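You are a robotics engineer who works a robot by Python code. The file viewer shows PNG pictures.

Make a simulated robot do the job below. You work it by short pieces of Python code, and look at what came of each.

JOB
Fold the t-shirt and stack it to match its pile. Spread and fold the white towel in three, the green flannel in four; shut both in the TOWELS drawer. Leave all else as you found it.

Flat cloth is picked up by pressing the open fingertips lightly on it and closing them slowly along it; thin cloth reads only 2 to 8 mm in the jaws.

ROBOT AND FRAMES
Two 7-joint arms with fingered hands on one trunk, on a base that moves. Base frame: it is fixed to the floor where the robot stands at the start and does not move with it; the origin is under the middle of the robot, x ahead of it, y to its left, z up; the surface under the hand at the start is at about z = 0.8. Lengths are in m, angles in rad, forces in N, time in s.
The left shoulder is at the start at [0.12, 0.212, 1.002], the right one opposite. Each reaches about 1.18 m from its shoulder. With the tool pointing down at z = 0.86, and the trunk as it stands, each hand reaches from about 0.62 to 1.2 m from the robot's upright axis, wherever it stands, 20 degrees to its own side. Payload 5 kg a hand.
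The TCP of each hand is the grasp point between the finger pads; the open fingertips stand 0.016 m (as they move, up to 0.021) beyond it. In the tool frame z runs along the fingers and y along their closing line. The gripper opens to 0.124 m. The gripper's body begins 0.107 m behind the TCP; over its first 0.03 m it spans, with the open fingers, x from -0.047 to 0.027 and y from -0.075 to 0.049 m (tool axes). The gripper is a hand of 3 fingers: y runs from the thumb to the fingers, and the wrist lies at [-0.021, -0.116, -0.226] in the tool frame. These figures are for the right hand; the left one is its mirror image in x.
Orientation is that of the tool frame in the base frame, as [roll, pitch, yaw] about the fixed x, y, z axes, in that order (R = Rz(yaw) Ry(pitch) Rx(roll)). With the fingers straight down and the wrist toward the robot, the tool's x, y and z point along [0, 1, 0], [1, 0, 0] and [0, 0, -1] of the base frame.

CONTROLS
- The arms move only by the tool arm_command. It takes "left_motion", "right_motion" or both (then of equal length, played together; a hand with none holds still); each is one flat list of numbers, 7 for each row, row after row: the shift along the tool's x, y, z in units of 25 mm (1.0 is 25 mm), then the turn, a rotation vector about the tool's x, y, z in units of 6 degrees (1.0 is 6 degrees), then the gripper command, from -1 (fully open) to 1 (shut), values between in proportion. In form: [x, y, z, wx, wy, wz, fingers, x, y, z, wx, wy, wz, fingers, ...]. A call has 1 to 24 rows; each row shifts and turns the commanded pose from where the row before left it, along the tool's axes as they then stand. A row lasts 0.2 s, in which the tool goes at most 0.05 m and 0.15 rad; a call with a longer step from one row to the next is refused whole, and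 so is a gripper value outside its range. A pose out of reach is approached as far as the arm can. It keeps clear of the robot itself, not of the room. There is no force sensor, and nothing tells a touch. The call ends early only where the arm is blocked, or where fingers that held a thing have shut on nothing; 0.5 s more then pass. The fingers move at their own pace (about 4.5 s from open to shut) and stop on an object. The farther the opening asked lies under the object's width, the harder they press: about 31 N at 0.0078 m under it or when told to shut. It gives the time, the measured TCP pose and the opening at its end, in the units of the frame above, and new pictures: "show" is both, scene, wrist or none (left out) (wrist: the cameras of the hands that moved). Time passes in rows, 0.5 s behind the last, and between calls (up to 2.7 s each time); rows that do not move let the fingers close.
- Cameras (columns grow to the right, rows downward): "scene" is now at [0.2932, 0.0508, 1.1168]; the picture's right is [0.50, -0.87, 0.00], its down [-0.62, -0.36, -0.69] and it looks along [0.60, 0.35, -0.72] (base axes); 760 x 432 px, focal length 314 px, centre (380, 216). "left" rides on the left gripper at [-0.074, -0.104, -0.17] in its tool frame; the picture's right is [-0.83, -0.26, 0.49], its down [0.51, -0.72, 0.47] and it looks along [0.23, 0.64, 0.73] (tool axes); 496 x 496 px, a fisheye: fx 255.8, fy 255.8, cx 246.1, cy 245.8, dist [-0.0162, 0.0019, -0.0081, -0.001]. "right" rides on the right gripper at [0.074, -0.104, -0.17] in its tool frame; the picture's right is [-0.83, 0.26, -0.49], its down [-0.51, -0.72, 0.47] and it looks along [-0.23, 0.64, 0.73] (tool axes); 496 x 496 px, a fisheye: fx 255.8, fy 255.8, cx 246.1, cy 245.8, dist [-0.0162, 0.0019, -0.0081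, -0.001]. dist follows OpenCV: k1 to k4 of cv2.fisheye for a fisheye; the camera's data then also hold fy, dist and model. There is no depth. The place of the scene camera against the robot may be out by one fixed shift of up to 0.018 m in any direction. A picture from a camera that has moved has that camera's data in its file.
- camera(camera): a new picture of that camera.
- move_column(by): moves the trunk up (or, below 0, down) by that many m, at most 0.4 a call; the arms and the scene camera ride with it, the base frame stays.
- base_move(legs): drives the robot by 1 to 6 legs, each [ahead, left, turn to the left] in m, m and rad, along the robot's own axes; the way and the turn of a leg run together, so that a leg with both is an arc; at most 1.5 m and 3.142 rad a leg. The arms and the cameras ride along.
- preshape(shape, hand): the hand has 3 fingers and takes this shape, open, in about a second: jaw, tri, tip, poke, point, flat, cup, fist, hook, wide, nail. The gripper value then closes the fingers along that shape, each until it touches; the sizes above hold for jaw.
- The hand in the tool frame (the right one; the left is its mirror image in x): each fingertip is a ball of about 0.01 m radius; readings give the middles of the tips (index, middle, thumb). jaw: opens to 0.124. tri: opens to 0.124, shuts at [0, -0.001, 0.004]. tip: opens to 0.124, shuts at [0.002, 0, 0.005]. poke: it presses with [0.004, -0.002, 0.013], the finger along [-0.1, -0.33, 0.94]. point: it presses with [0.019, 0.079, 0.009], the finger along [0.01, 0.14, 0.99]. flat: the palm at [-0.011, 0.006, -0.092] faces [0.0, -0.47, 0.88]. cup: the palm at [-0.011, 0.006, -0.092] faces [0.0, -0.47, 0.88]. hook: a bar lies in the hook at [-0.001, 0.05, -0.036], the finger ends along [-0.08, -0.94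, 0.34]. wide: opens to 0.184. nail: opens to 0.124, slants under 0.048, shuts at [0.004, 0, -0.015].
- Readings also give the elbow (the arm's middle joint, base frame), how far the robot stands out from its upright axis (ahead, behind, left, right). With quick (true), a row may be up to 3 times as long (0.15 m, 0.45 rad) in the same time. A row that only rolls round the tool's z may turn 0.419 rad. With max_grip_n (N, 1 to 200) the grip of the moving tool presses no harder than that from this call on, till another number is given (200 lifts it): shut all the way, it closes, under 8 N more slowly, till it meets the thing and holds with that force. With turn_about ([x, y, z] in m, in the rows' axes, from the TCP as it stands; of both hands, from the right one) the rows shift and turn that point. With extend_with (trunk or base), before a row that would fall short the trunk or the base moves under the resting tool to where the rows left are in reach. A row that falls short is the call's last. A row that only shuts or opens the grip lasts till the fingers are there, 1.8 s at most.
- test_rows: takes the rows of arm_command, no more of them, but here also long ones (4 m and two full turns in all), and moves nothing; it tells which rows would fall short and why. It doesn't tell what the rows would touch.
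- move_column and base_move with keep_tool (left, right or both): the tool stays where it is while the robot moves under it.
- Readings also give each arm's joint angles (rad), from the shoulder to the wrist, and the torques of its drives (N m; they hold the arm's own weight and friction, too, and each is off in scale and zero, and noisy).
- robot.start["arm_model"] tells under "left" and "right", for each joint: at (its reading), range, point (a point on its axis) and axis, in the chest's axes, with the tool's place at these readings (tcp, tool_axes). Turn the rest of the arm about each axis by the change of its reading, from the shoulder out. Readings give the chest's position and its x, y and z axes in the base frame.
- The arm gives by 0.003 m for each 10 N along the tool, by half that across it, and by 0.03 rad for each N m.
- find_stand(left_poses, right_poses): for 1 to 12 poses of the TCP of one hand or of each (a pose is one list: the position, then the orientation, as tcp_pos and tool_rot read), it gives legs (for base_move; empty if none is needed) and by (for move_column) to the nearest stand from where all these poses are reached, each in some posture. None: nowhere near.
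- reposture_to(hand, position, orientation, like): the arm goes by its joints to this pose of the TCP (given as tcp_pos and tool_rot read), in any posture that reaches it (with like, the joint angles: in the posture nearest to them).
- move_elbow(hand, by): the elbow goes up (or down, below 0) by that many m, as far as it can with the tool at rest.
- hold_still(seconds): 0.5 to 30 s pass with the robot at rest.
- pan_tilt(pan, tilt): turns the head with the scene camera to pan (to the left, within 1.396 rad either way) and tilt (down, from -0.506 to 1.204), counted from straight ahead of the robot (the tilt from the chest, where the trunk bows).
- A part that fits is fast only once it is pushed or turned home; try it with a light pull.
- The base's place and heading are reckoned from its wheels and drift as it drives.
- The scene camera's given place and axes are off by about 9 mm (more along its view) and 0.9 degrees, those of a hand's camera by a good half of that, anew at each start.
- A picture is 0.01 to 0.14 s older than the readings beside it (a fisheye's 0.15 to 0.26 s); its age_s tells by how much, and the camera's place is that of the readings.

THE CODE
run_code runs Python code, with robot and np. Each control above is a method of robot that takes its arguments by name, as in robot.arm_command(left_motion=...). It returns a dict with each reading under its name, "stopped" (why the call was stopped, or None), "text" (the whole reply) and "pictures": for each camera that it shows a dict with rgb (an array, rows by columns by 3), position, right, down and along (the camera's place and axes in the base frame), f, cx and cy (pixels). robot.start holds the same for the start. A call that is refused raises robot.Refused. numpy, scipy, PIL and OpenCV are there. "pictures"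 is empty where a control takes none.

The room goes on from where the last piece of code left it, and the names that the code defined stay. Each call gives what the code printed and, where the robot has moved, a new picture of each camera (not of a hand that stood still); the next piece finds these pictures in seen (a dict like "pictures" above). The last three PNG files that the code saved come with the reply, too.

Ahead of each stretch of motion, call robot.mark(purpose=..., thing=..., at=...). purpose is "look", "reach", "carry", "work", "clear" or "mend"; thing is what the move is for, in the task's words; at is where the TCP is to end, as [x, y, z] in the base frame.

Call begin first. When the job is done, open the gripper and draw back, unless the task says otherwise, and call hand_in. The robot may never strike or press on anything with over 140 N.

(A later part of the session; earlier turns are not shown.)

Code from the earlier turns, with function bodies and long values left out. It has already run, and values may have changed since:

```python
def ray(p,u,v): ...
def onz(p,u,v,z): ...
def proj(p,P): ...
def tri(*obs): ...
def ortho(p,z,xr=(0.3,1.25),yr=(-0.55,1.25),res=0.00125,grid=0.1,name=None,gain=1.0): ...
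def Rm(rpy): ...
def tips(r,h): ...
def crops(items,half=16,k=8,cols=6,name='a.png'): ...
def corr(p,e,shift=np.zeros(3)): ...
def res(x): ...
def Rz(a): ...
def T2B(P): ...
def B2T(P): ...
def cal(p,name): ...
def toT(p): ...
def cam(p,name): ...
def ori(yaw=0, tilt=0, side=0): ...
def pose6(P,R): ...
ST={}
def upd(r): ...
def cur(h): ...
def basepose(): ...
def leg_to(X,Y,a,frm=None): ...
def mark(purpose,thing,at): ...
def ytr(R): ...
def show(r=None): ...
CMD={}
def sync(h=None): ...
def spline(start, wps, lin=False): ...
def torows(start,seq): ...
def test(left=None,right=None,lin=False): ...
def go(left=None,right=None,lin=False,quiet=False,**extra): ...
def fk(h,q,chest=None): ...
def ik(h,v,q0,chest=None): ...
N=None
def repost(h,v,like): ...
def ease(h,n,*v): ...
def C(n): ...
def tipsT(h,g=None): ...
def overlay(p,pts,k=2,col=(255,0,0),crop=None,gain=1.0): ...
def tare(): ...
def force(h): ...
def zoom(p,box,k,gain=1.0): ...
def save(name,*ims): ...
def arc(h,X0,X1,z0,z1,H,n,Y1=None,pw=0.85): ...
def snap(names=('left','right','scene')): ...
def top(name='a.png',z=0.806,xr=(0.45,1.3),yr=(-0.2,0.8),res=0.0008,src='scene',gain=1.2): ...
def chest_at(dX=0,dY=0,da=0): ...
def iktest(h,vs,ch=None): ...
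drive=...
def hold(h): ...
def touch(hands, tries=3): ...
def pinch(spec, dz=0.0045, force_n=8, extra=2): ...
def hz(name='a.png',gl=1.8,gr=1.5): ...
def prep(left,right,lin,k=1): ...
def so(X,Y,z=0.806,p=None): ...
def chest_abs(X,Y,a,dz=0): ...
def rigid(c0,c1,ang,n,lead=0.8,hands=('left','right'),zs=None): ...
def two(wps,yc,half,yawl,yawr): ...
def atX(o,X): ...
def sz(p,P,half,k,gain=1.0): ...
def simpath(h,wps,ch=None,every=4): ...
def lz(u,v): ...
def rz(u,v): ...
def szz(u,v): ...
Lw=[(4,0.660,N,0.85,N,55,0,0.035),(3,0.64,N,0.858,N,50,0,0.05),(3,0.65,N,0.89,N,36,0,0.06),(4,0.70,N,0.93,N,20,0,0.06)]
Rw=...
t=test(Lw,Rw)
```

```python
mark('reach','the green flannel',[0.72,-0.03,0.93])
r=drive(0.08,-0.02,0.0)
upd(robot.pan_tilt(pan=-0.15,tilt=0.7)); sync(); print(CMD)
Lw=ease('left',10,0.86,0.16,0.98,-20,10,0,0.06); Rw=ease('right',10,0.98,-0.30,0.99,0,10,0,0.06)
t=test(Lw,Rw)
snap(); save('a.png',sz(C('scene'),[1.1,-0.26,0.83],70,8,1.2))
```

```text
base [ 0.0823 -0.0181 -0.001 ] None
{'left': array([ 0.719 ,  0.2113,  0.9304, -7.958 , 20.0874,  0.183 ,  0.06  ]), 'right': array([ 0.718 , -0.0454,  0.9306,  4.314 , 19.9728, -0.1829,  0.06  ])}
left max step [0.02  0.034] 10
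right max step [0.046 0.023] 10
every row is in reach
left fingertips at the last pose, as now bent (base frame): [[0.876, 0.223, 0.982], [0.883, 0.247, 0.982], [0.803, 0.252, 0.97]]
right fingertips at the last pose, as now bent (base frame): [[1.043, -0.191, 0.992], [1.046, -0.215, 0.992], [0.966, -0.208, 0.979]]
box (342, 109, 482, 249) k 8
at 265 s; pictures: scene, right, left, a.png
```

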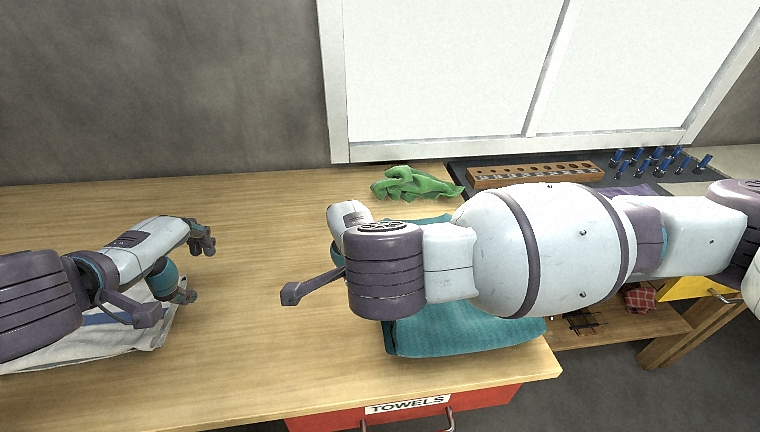

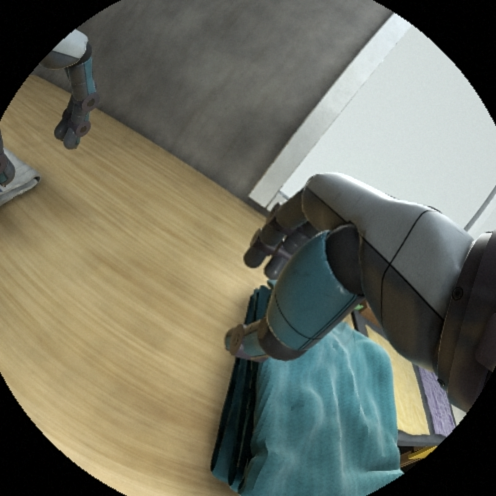

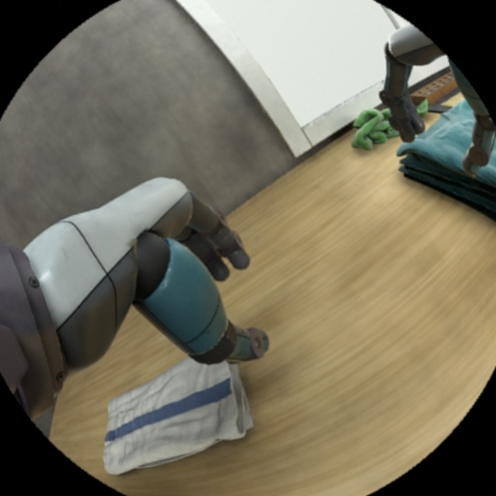

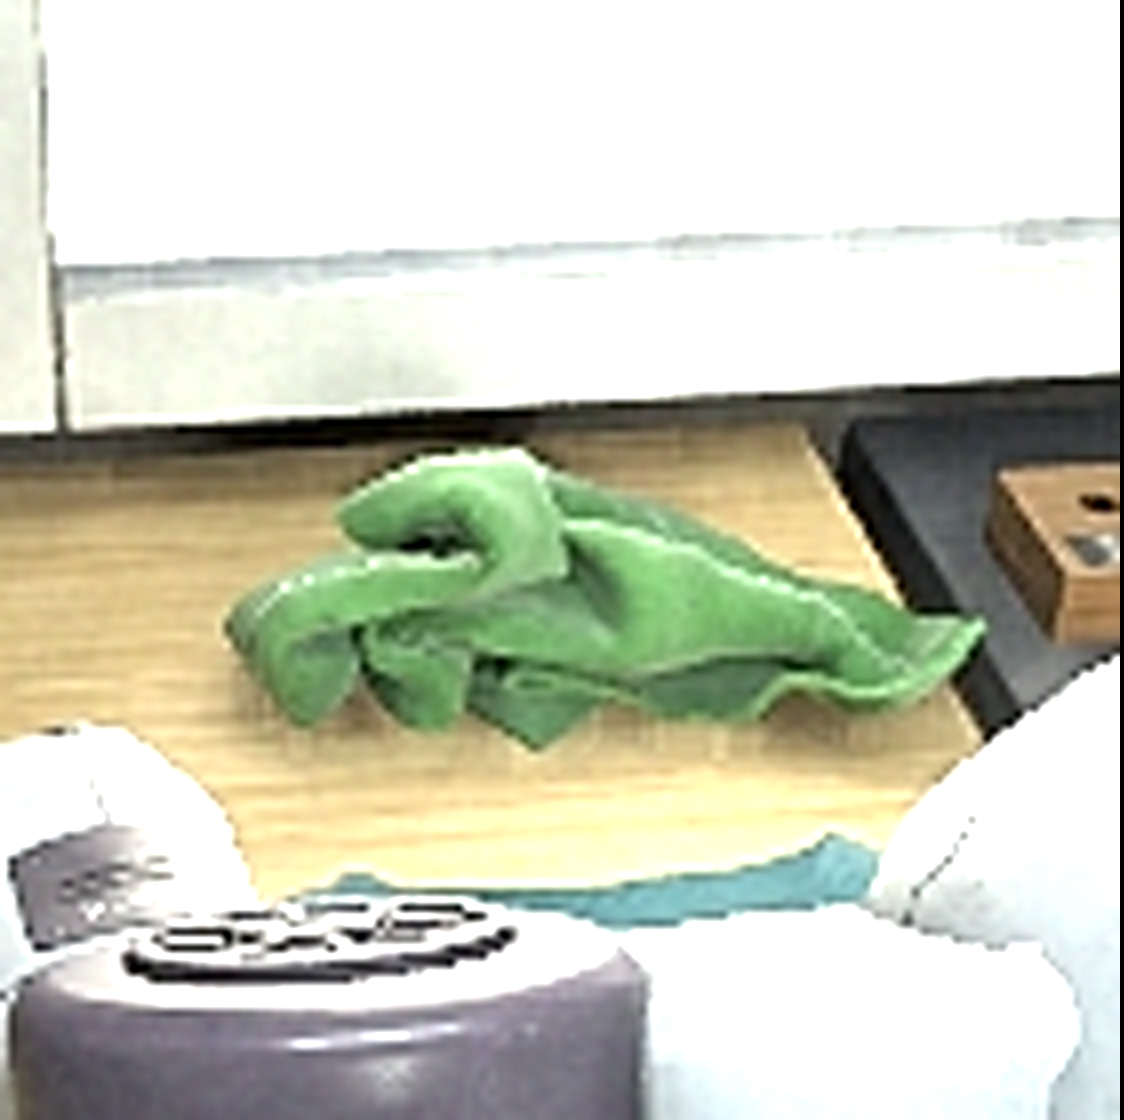

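```python
SC0=C('scene'); SC0=dict(SC0)
mark('reach','a corner of the green flannel',[1.04,-0.35,0.94])
Rw=[(6,0.88,-0.19,0.985,2,14,0,0.06),(7,1.05,-0.355,0.95,0,8,0,0.06)]
t=test(None,Rw); assert 'short' not in t
r=go(None,Rw)
snap(); save('a.png',sz(C('right'),[1.1,-0.27,0.83],130,4.5,1.2))
save('b.png',sz(C('scene'),[1.1,-0.26,0.83],70,8,1.0))
```

```text
right max step [0.04 0.02] 13
every row is in reach
right fingertips at the last pose, as now bent (base frame): [[1.118, -0.239, 0.951], [1.121, -0.263, 0.951], [1.04, -0.256, 0.941]]
right [ 1.0502 -0.3538  0.9492] err [ 0.2  1.2 -0.8] [-0.1  8.2 -0. ] gap 0.058 q [1.927, 0.838, -1.464, 1.368, 0.998, -0.89, 0.705] tq [43.63, 3.55, 19.91, 0.89, -0.62, 1.13, 0.24]
box (23, 145, 283, 405) k 4.5
box (342, 109, 482, 249) k 8
at 269 s; pictures: scene, right, a.png, b.png
```

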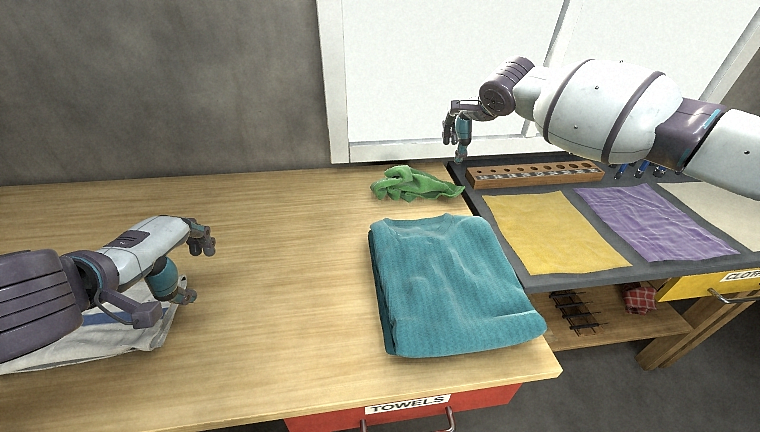

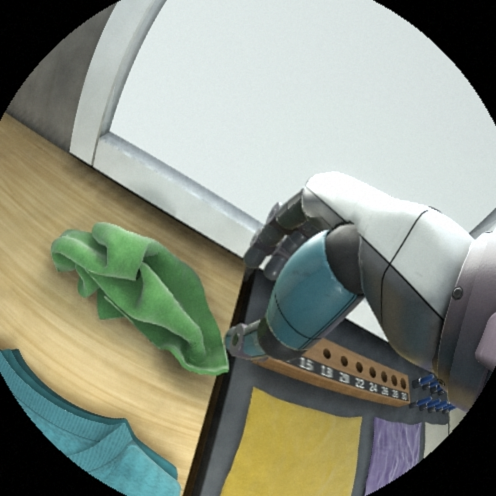

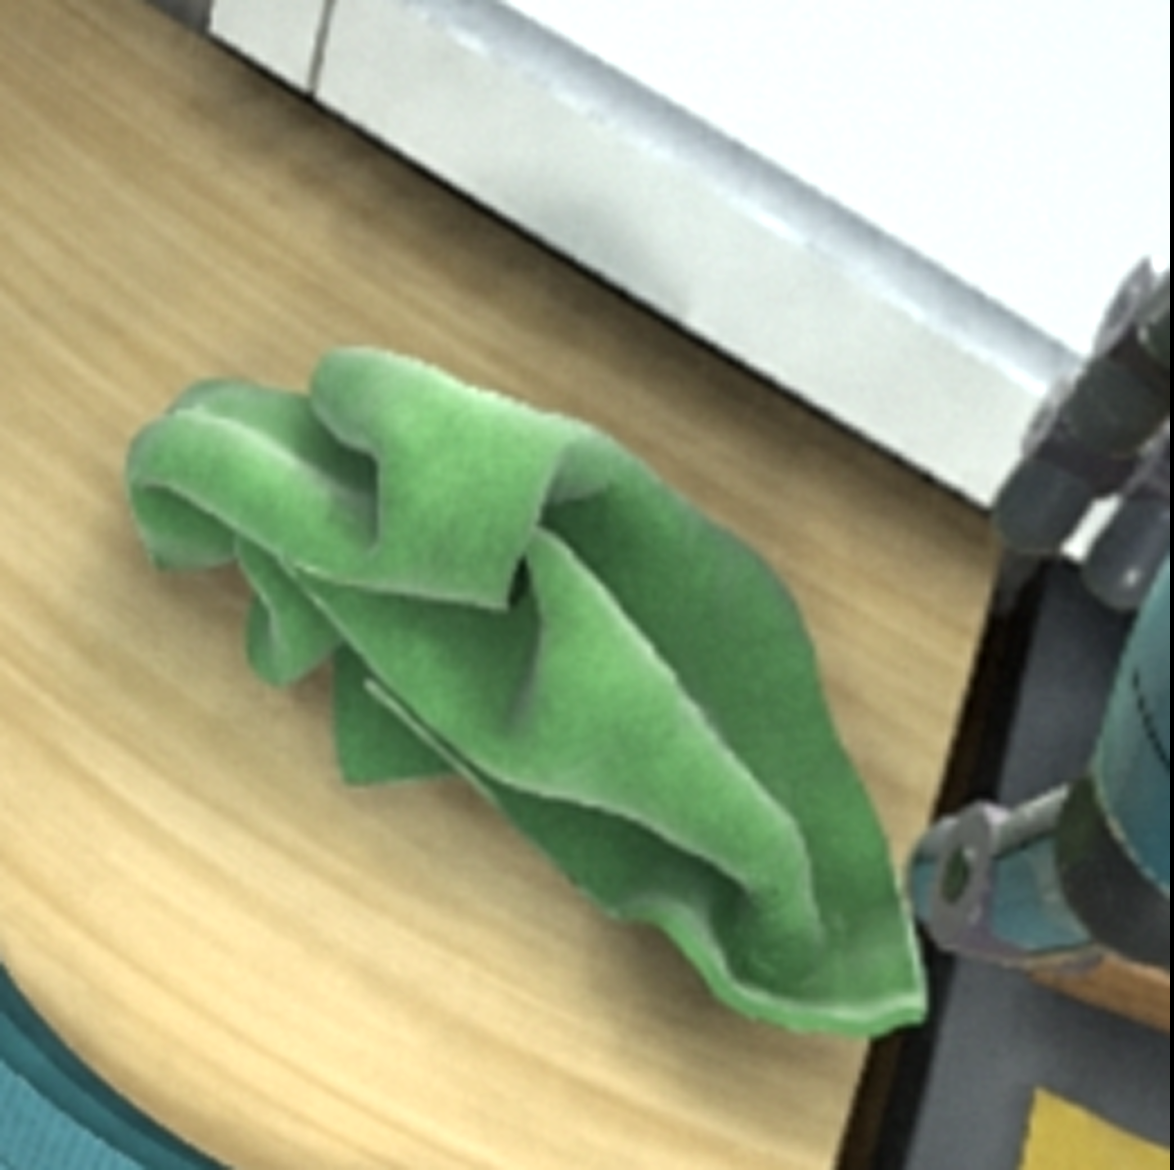

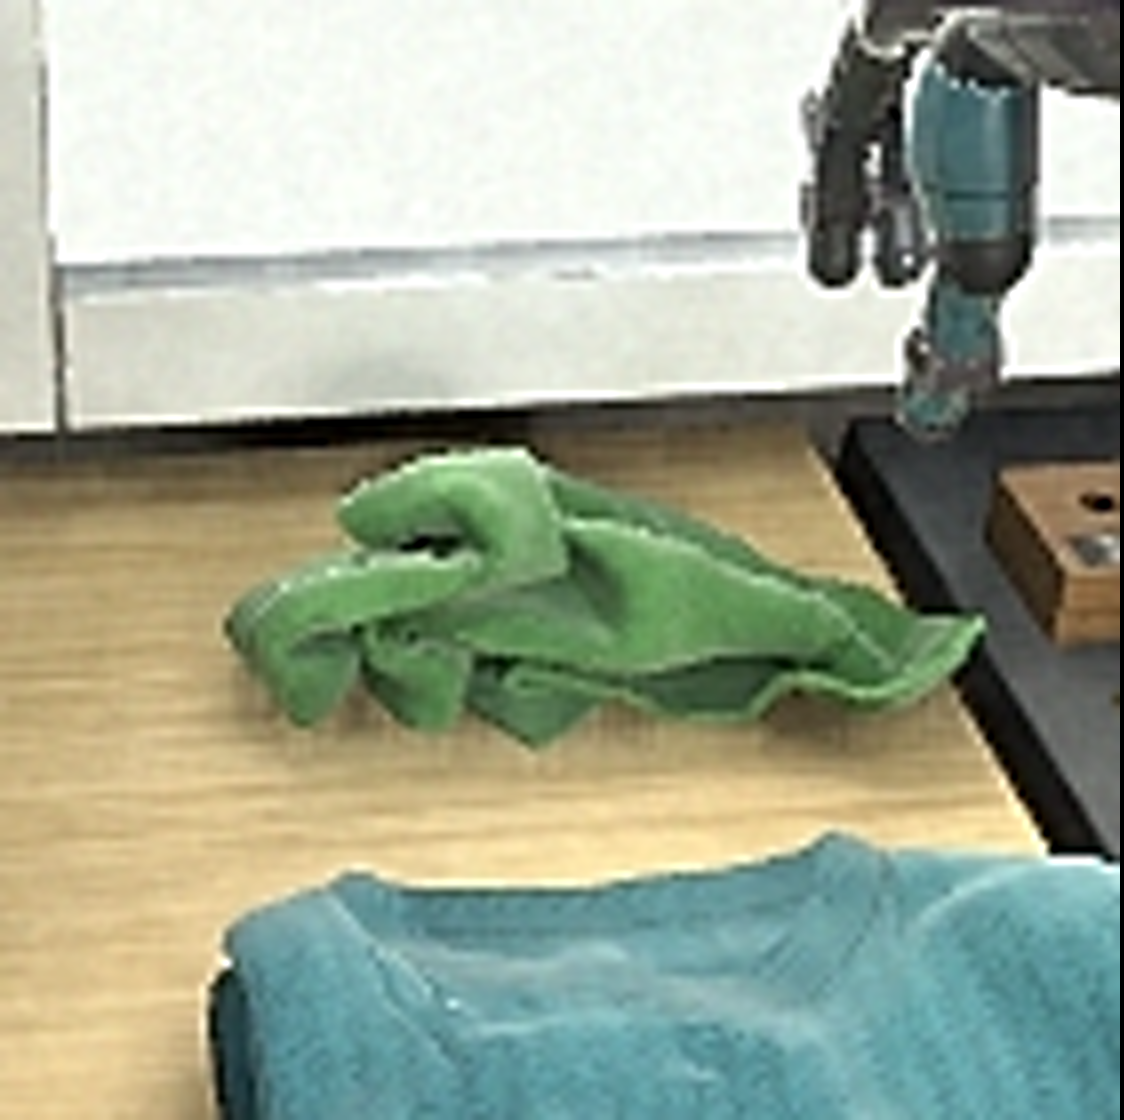

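```python
S,Rc=C('scene'),C('right')
def rr(u,v): return (Rc,23+u/4.5,145+v/4.5)
def ss(u,v): return (S,342+u/8,109+v/8)
for n,a,b in [('A',(922,1008),(983,622)),('C',(508,608),(566,573)),('Ctop',(570,432),(527,450)),('B',(345,785),(540,748)),('D',(160,570),(305,725)),('frontA1',(860,1030),(880,703)),('frontA2',(720,990),(785,678)),('frontA3',(612,915),(735,720)),('backA',(895,870),(910,620)),('Cleft',(300,568),(440,606)),('knob',(325,385),(345,512)),('Cin',(378,470),(480,520)),('ridge',(800,830),(825,600)),('ridge2',(545,530),(570,520)),('Dtop',(190,412),(290,578))]:
    p,e=tri(rr(*a),ss(*b)); print(n,p,e)
a=ortho(Rc,0.83,(0.95,1.22),(-0.45,-0.08),0.0004,0.05,'a.png',1.1)
```

```text
A [ 1.0219 -0.3949  0.8447] [0.0007, 0.0007]
C [ 1.0729 -0.2559  0.8431] [0.0, 0.0]
Ctop [ 1.111  -0.2478  0.8724] [0.0003, 0.0003]
B [ 1.0207 -0.2377  0.8044] [0.0001, 0.0001]
D [ 1.0448 -0.1573  0.8033] [0.0011, 0.0011]
frontA1 [ 1.0224 -0.3774  0.8132] [0.0135, 0.0135]
frontA2 [ 1.0121 -0.334   0.833 ] [0.0118, 0.0118]
frontA3 [ 1.026  -0.3144  0.8052] [0.0032, 0.0032]
backA [ 1.0739 -0.3913  0.8104] [0.0015, 0.0015]
Cleft [ 1.0486 -0.205   0.8486] [0.001, 0.001]
knob [ 1.0952 -0.18    0.858 ] [0.0033, 0.0033]
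Cin [ 1.0642 -0.2175  0.8766] [0.0033, 0.0033]
ridge [ 1.0624 -0.3526  0.8305] [0.0, 0.0]
ridge2 [ 1.0878 -0.2572  0.8581] [0.0028, 0.0028]
Dtop [ 1.0666 -0.1544  0.852 ] [0.0014, 0.0014]
at 269 s; pictures: a.png
```

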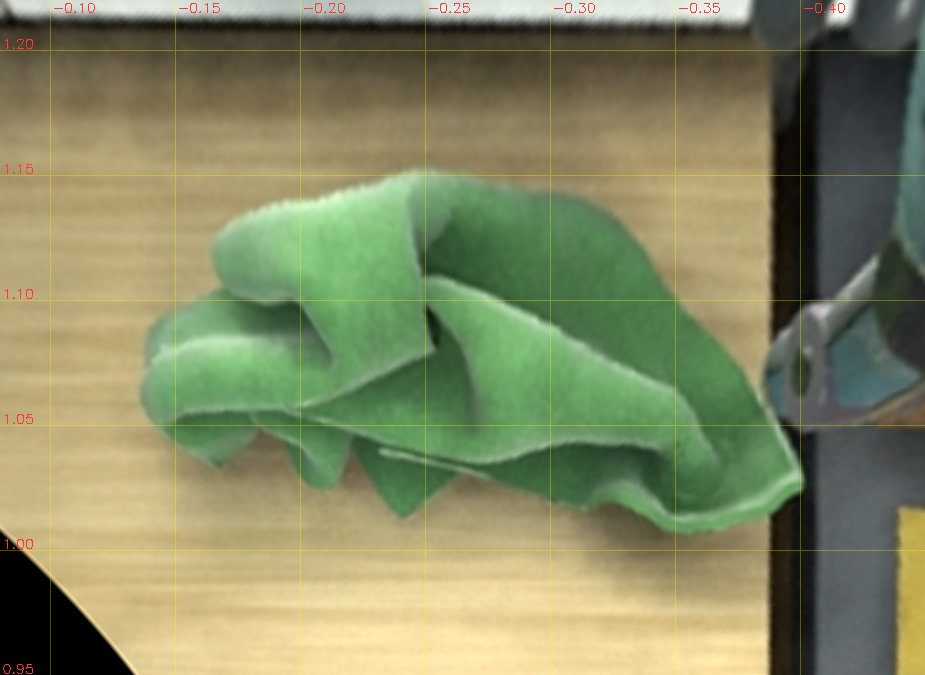

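```python
mark('reach','a corner of the green flannel',[1.024,-0.387,0.828])
Rw=[(5,1.024,-0.388,0.885,33,10,0,0.037),(5,1.024,-0.387,0.828,35,10,0,0.037)]
t=test(None,Rw); assert 'short' not in t
r=go(None,Rw)
snap(); save('a.png',sz(C('right'),[1.03,-0.38,0.83],90,6,1.2))
save('b.png',sz(C('scene'),[1.03,-0.36,0.83],40,12,1.0)); print(tipsT('right'))
```

```text
right max step [0.015 0.139] 12
every row is in reach
right fingertips at the last pose, as now bent (base frame): [[1.081, -0.254, 0.83], [1.097, -0.272, 0.83], [1.027, -0.312, 0.817]]
right [ 1.0243 -0.386   0.8277] err [ 0.3  1.  -0.3] [34.8 10.   0. ] gap 0.0379 q [1.7, 0.852, -1.333, 1.133, 1.773, -0.674, -0.559] tq [42.6, 9.75, 18.43, 2.73, 0.76, 1.35, 0.14]
box (164, 197, 344, 377) k 6
box (411, 150, 491, 230) k 12
[[ 1.0428 -0.362   0.8278]
 [ 1.0565 -0.3829  0.8281]
 [ 1.0011 -0.4026  0.8193]]
at 272 s; pictures: scene, right, a.png, b.png
```

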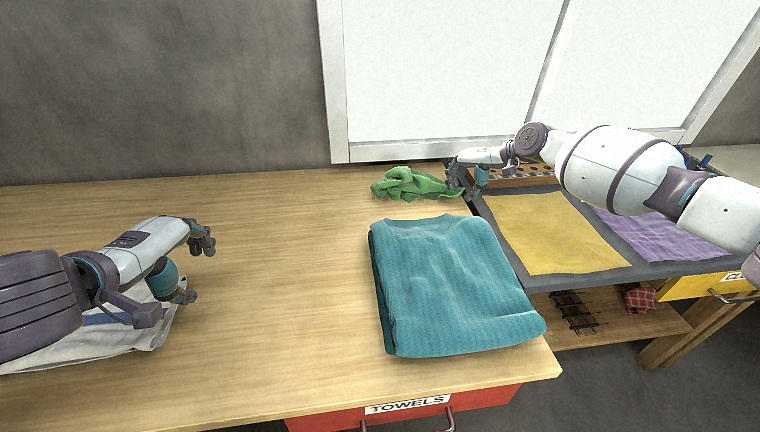

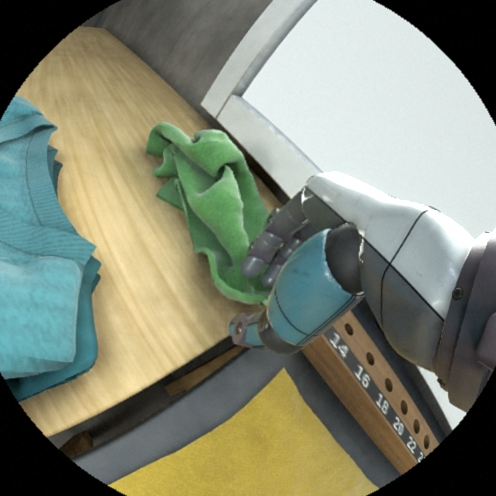

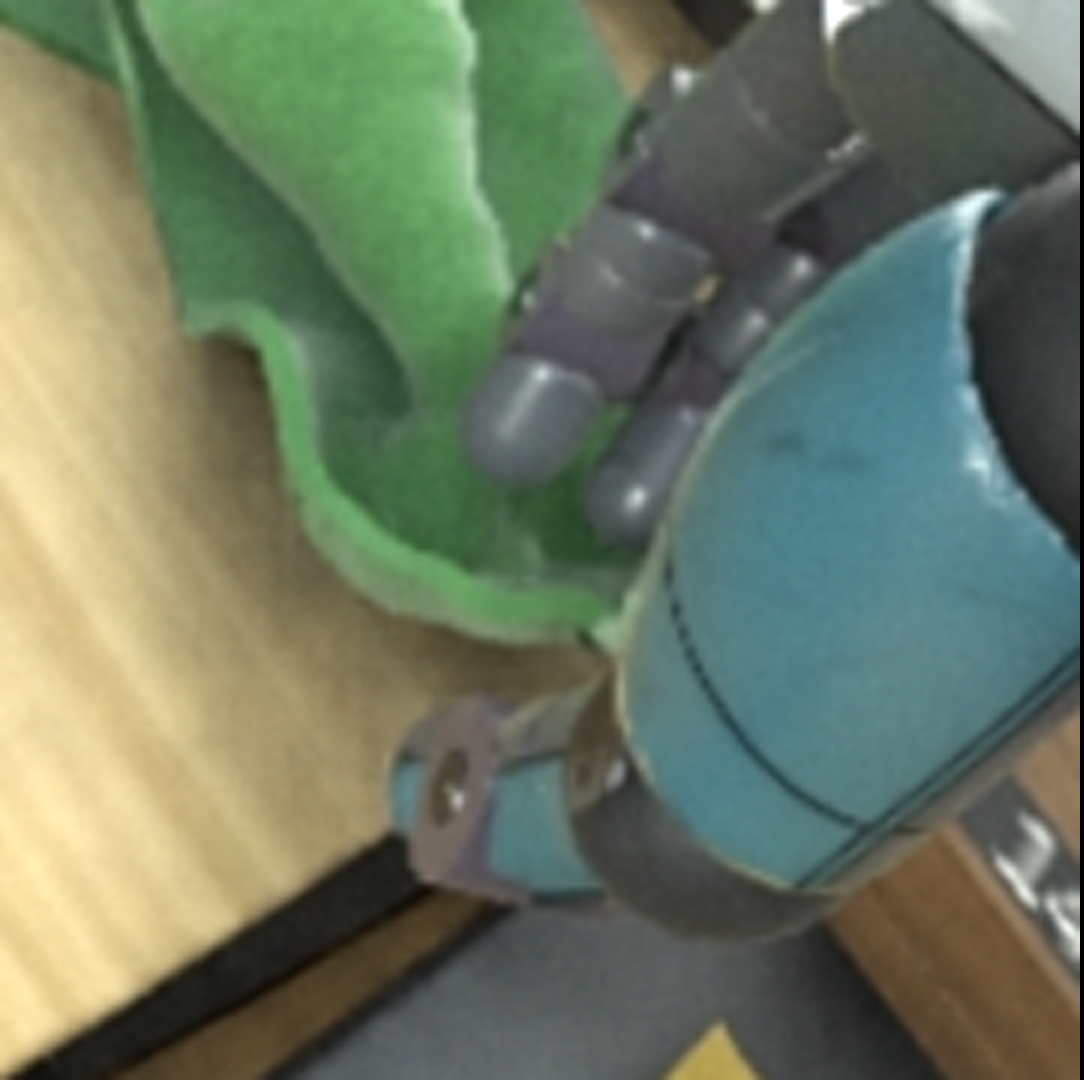

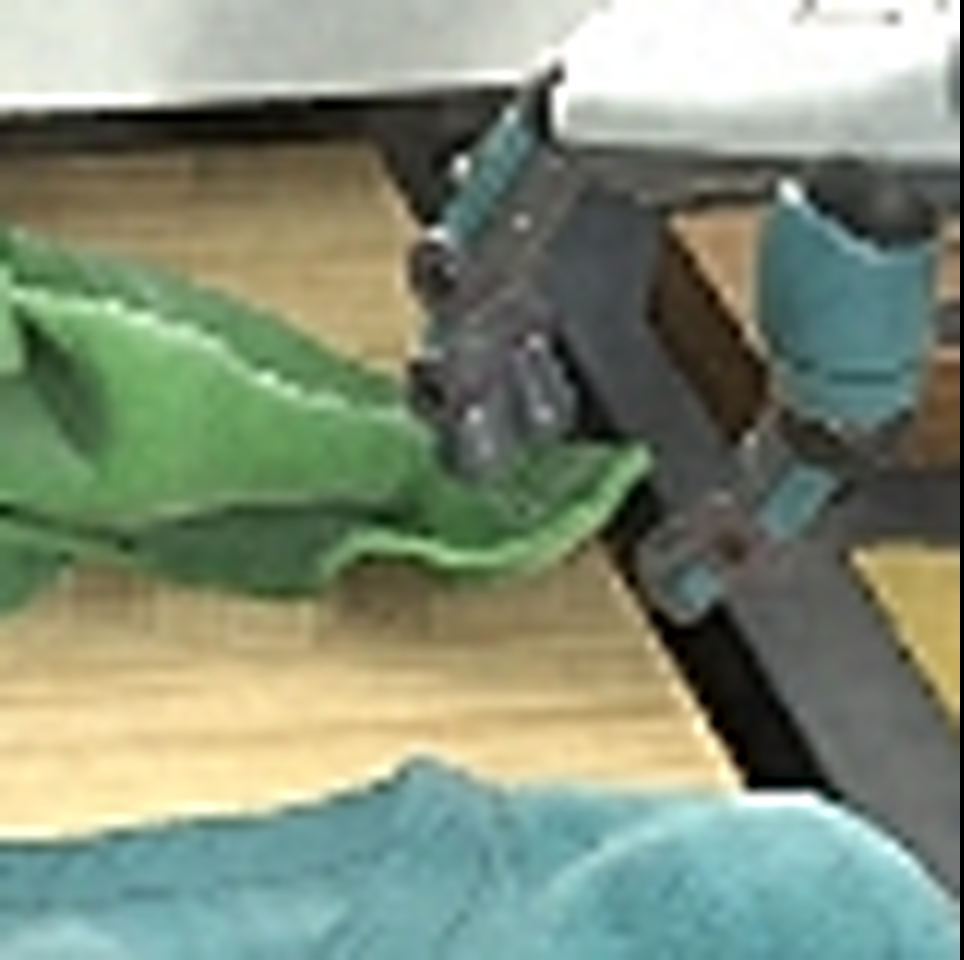

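```python
mark('work','spread the green flannel',[1.04,-0.36,0.88])
r=go(None,[(7,1.032,-0.380,0.825,N,N,N,0.0),(2,)],lin=True,max_grip_n=10)
print(ST['right_fingertips'])
r=go(None,ease('right',5,1.04,-0.36,0.885))
snap(); save('a.png',sz(C('right'),[1.04,-0.35,0.87],110,5,1.2))
```

```text
right [ 1.0324 -0.3785  0.8242] err [ 0.4  1.5 -0.8] [34.8 10.   0. ] gap 0.0 q [1.7, 0.827, -1.328, 1.107, 1.77, -0.675, -0.564] tq [42.69, 10.22, 17.57, 2.87, 0.88, 1.17, 0.23]
[[0.0086, 0.0071, 0.0056], [-0.0166, 0.0054, 0.0057], [-0.0003, -0.0157, 0.0048]]
right [ 1.0409 -0.3591  0.8843] err [ 0.9  0.9 -0.7] [34.8 10.   0. ] gap 0.0 q [1.789, 0.829, -1.356, 1.152, 1.724, -0.724, -0.459] tq [43.21, 7.12, 19.2, 2.15, 0.85, 1.34, 0.12]
box (127, 186, 347, 406) k 5
at 276 s; pictures: scene, right, a.png
```

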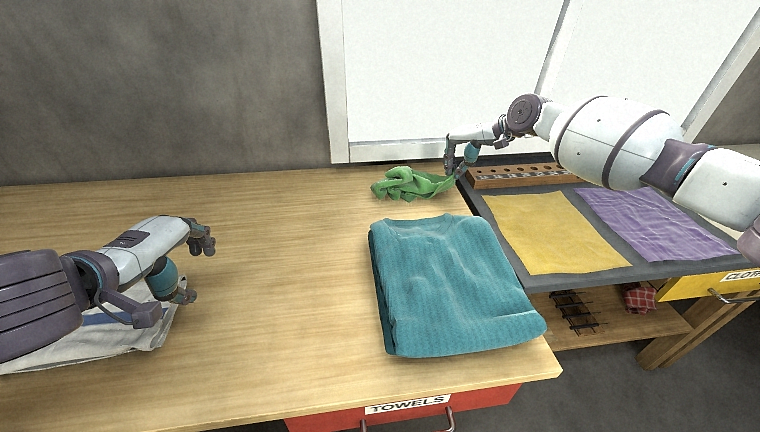

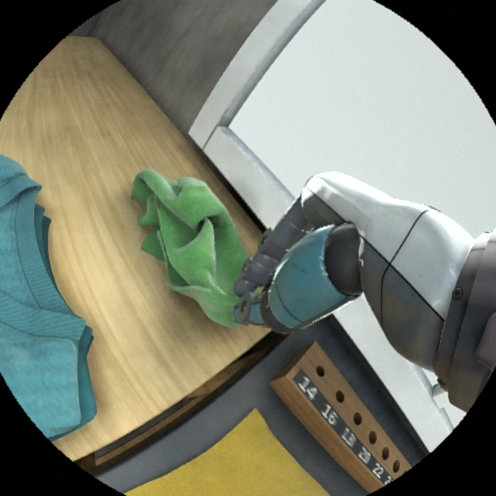

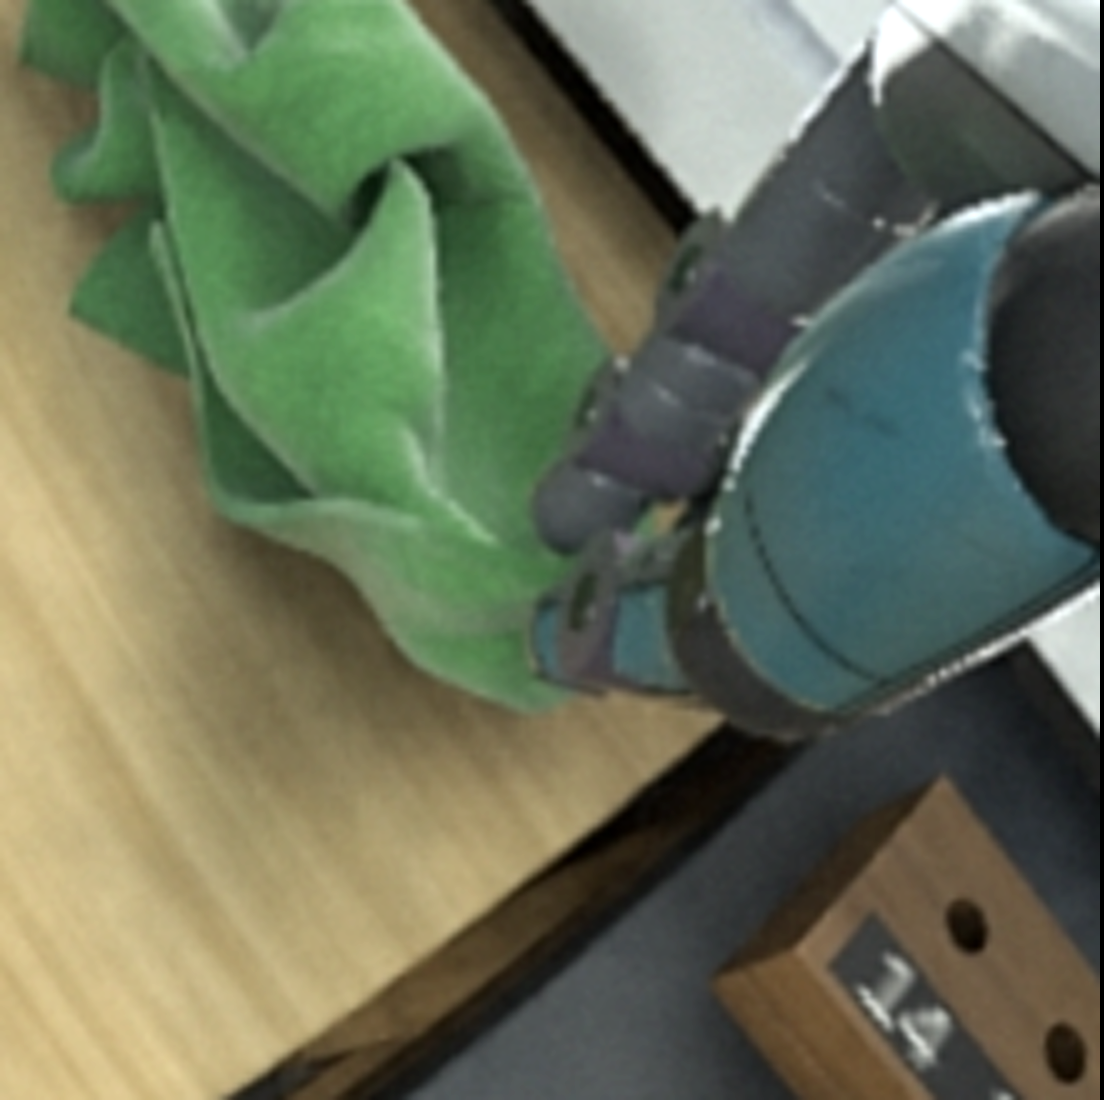

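```python
mark('work','spread the green flannel',[0.86,-0.01,1.27])
Rw=[(6,1.05,-0.28,1.05,28,10,0),(7,1.02,-0.14,1.22,16,10,0),(8,0.86,-0.01,1.275,5,10,0)]
t=test(None,Rw); assert 'short' not in t
r=go(None,Rw)
upd(robot.pan_tilt(pan=0.0,tilt=0.55))
snap(); save('a.png',sz(C('scene'),[0.86,-0.01,1.07],140,4,1.1))
save('b.png',sz(C('left'),[0.86,-0.01,1.0],120,3.5,1.4),sz(C('right'),[0.86,-0.01,1.08],120,3.5,1.3))
```

```text
right max step [0.036 0.032] 21
every row is in reach
right fingertips at the last pose, as now bent (base frame): [[0.863, 0.084, 1.27], [0.865, 0.059, 1.269], [0.845, 0.071, 1.267]]
right [ 0.8609 -0.0086  1.2751] err [0.9 1.4 0.1] [ 5.  10.2  0.1] gap 0.0 q [2.435, 0.536, -1.466, 1.777, 1.178, -1.457, 1.171] tq [40.28, -1.3, 19.06, -5.45, -1.16, 0.71, 0.2]
box (231, 67, 511, 347) k 4
box (208, 0, 448, 216) k 3.5
box (59, 238, 299, 478) k 3.5
at 283 s; pictures: scene, right, a.png, b.png
```

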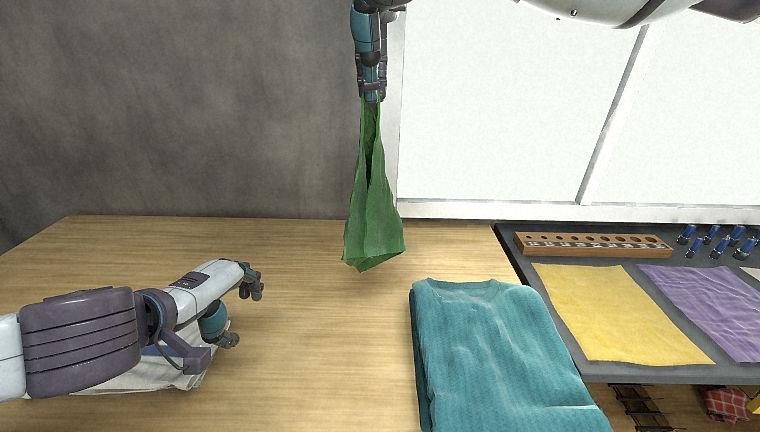

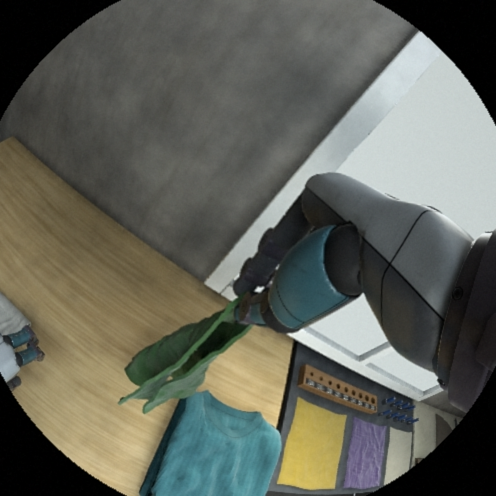

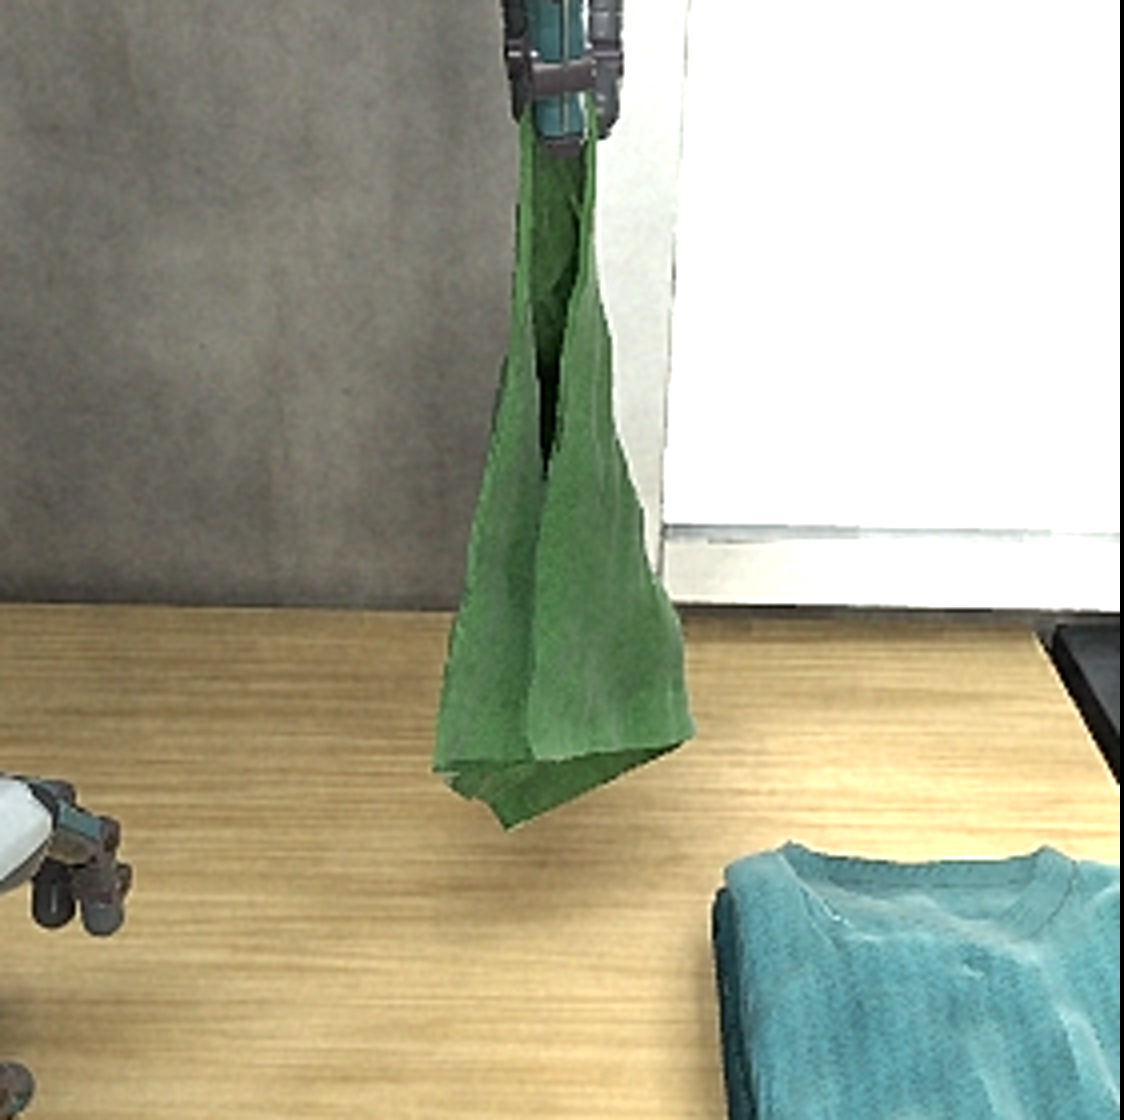

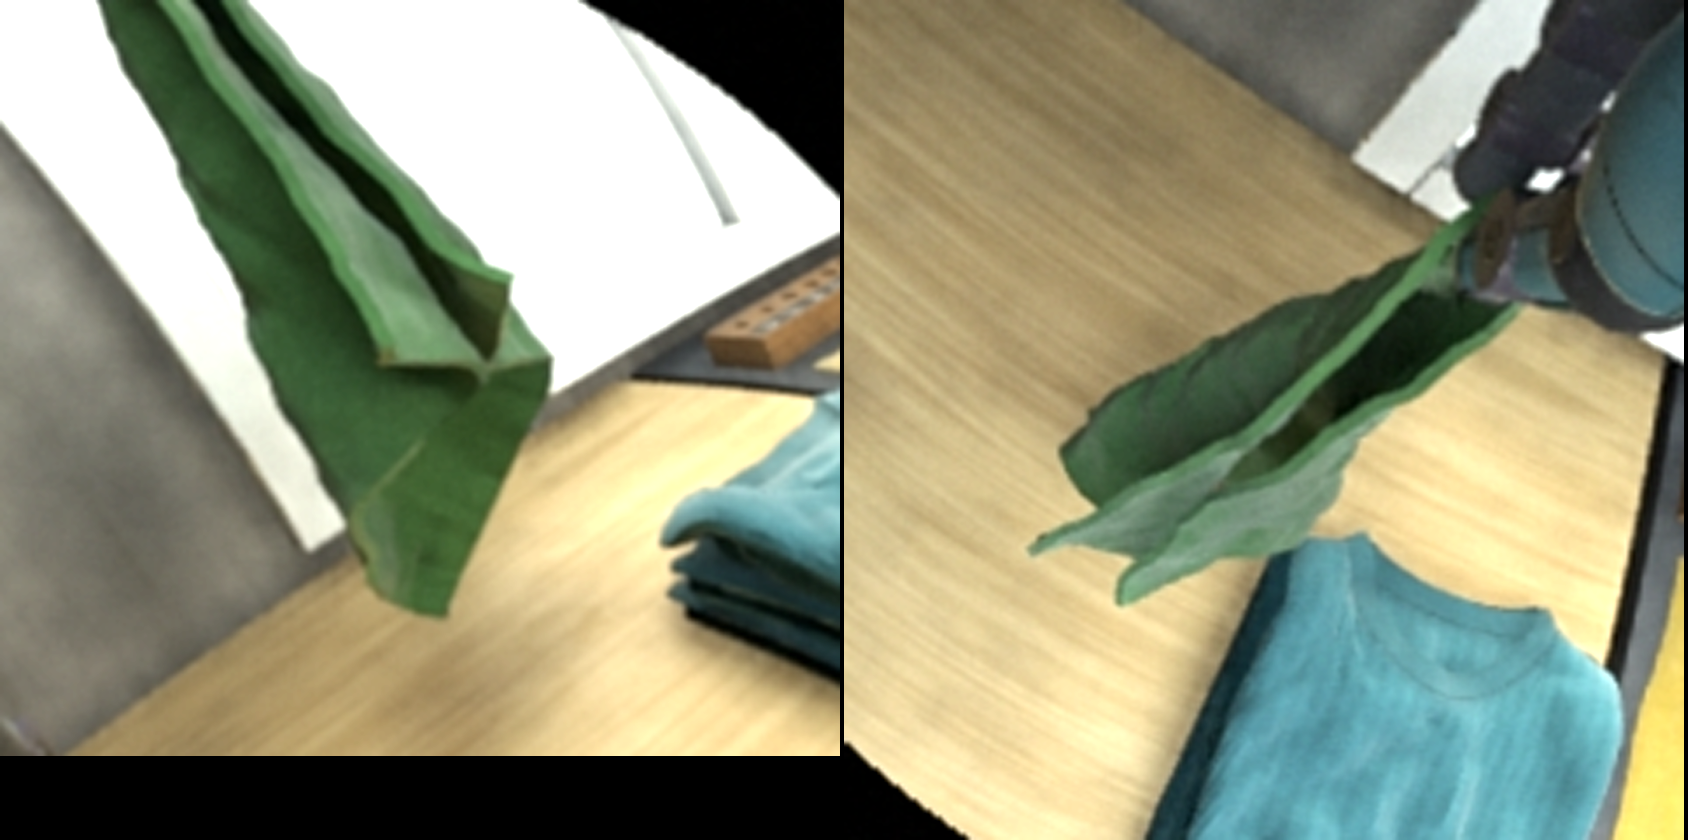

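```python
S,Lc,Rc=C('scene'),C('left'),C('right')
def ss(u,v): return (S,231+u/4,67+v/4)
def ll(u,v): return (Lc,208+u/3.5,v/3.5)
def rr(u,v): return (Rc,59+(u-844)/3.5,238+v/3.5)
print('B',tri(ss(435,770),ll(380,362),rr(1030,550)))
print('C',tri(ss(533,757),ll(512,276),rr(1120,602)))
print('D',tri(ss(508,828),ll(445,615)))
print('Bin',tri(ss(528,764),ll(482,376)), tri(ll(482,376),rr(1150,558)))
print('Cout',tri(ss(693,735),ll(550,358)))
print('back',tri(ll(352,520),rr(1062,455)))
# hem of B at several heights
for v in (700,600,500):
    pass
print(CMD, ST['left_joint angles'])
```

```text
B (array([0.7719, 0.0467, 1.0143]), [0.0042, 0.0058, 0.0026])
C (array([0.7697, 0.001 , 1.0203]), [0.0025, 0.0013, 0.0017])
D (array([0.8926, 0.0225, 0.8784]), [0.005, 0.005])
Bin (array([0.8091, 0.0039, 0.9877]), [0.0003, 0.0003]) (array([0.8032, 0.    , 0.9888]), [0.0065, 0.0065])
Cout (array([ 0.8797, -0.0792,  0.9567]), [0.0043, 0.0043])
back (array([0.8314, 0.0582, 0.9629]), [0.0052, 0.0052])
{'left': array([ 0.719 ,  0.2113,  0.9304, -7.958 , 20.0874,  0.183 ,  0.06  ]), 'right': array([ 0.86 , -0.01 ,  1.275,  5.   , 10.   ,  0.   ,  0.   ])} [1.587, 1.283, -1.36, 2.405, 0.347, -1.042, 1.285]
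at 283 s; pictures: none, as the robot has not moved
```

```python
Lw=[(9,0.715,0.16,0.99,18,8,-48,0.04),(9,0.735,0.09,1.02,43,-5,-85,0.034)]
t=test(Lw+[(3,0.785,0.035,1.02)],None)
simpath('left',Lw+[(3,0.785,0.035,1.02)],every=3)
snap(); S,Lc,Rc=C('scene'),C('left'),C('right')
save('a.png',zoom(S,(320,220,390,290),8,1.2),zoom(Lc,(300,60,370,130),8,1.5),zoom(Rc,(100,360,170,430),8,1.3))
```

```text
left max step [0.03  0.117] 21
every row is in reach
left fingertips at the last pose, as now bent (base frame): [[0.808, 0.136, 1.025], [0.806, 0.137, 1.0], [0.753, 0.079, 1.023]]
l [  0.72   0.2    0.95   0.8   16.16 -17.17] [ 1.59  1.33 -1.31  2.39  0.52 -0.9   1.45] 0.0 elb [0.3  0.65 1.16]
l [  0.72   0.18   0.97   9.46  12.13 -33.29] [ 1.55  1.36 -1.26  2.38  0.53 -0.77  1.7 ] 0.0 elb [0.28 0.65 1.16]
l [  0.72   0.16   0.99  18.     8.   -48.  ] [ 1.45  1.36 -1.21  2.4   0.38 -0.71  2.07] 0.0 elb [0.28 0.65 1.15]
l [  0.72   0.14   1.    28.25   2.77 -63.79] [ 1.29  1.32 -1.12  2.44  0.05 -0.75  2.55] 0.0 elb [0.28 0.64 1.12]
l [  0.72   0.12   1.02  38.41  -2.56 -78.51] [ 1.13  1.19 -1.05  2.46 -0.26 -0.94  2.91] 0.0 elb [0.3  0.62 1.06]
l [  0.74   0.09   1.02  43.    -5.   -85.  ] [ 1.07  1.03 -1.03  2.44 -0.37 -1.08  2.96] 0.0 elb [0.32 0.58 1.  ]
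l [  0.78   0.04   1.02  43.    -5.   -85.  ] [ 1.17  0.85 -1.06  2.32 -0.33 -1.12  2.88] 0.0 elb [0.38 0.53 0.96]
at 286 s; pictures: scene, a.png
```

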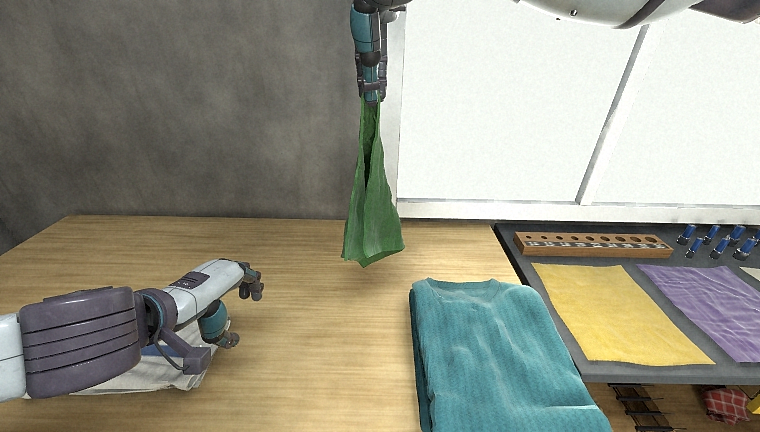

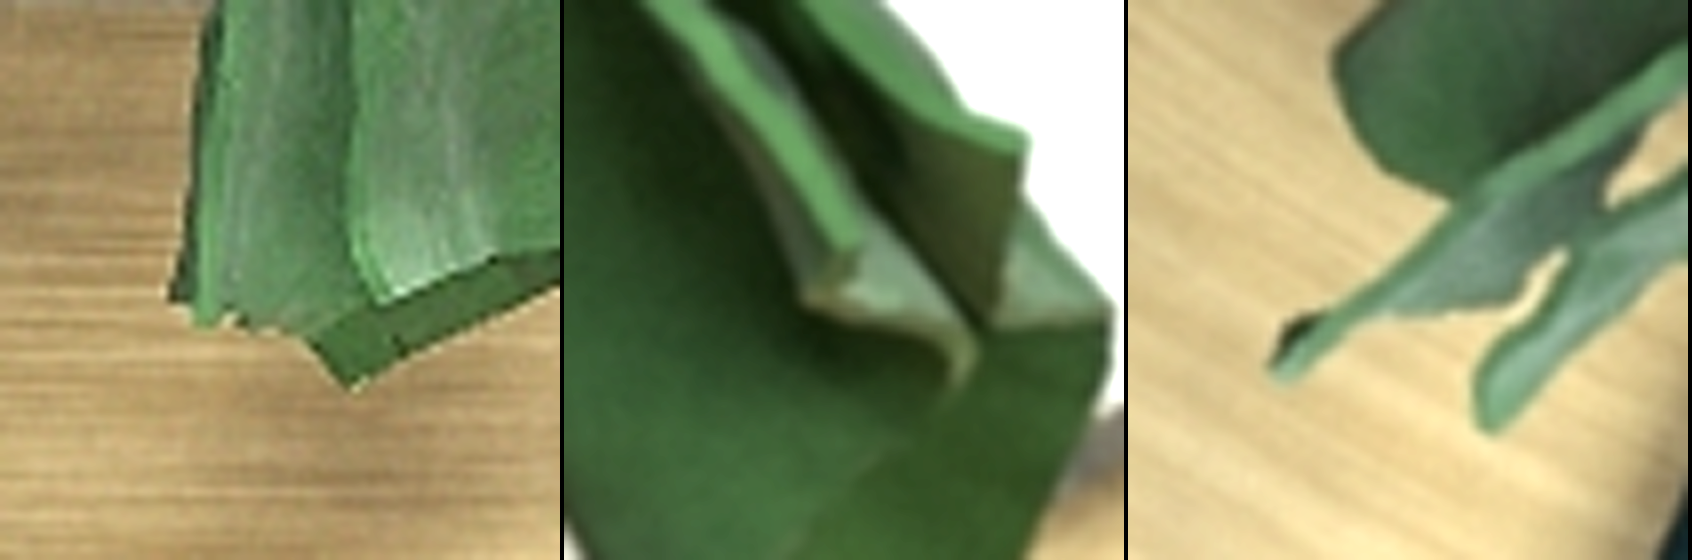

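```python
mark('reach','the second corner of the green flannel',[0.735,0.095,1.03])
Lw=[(8,0.72,0.165,0.99,14,8,-40,0.04),(8,0.735,0.098,1.035,32,-4,-68,0.034)]
t=test(Lw,None); assert 'short' not in t
r=go(Lw,None)
snap(); S,Lc,Rc=C('scene'),C('left'),C('right')
P=[0.775,0.035,1.01]
save('a.png',sz(S,P,35,8,1.2),sz(Lc,P,80,3.5,1.5),sz(Rc,P,35,8,1.3))
```

```text
left max step [0.011 0.099] 16
every row is in reach
left fingertips at the last pose, as now bent (base frame): [[0.758, 0.186, 1.039], [0.752, 0.193, 1.016], [0.692, 0.142, 1.037]]
left [0.7352 0.0978 1.0357] err [ 0.2 -0.2  0.7] [ 31.8  -4.1 -68.1] gap 0.0355 q [1.346, 1.183, -1.087, 2.443, 0.182, -0.915, 2.588] tq [22.71, 14.35, 13.03, 5.09, -1.59, 0.84, 0.05]
box (309, 225, 379, 295) k 8
box (200, 233, 360, 393) k 3.5
box (85, 361, 155, 431) k 8
at 290 s; pictures: scene, left, a.png
```

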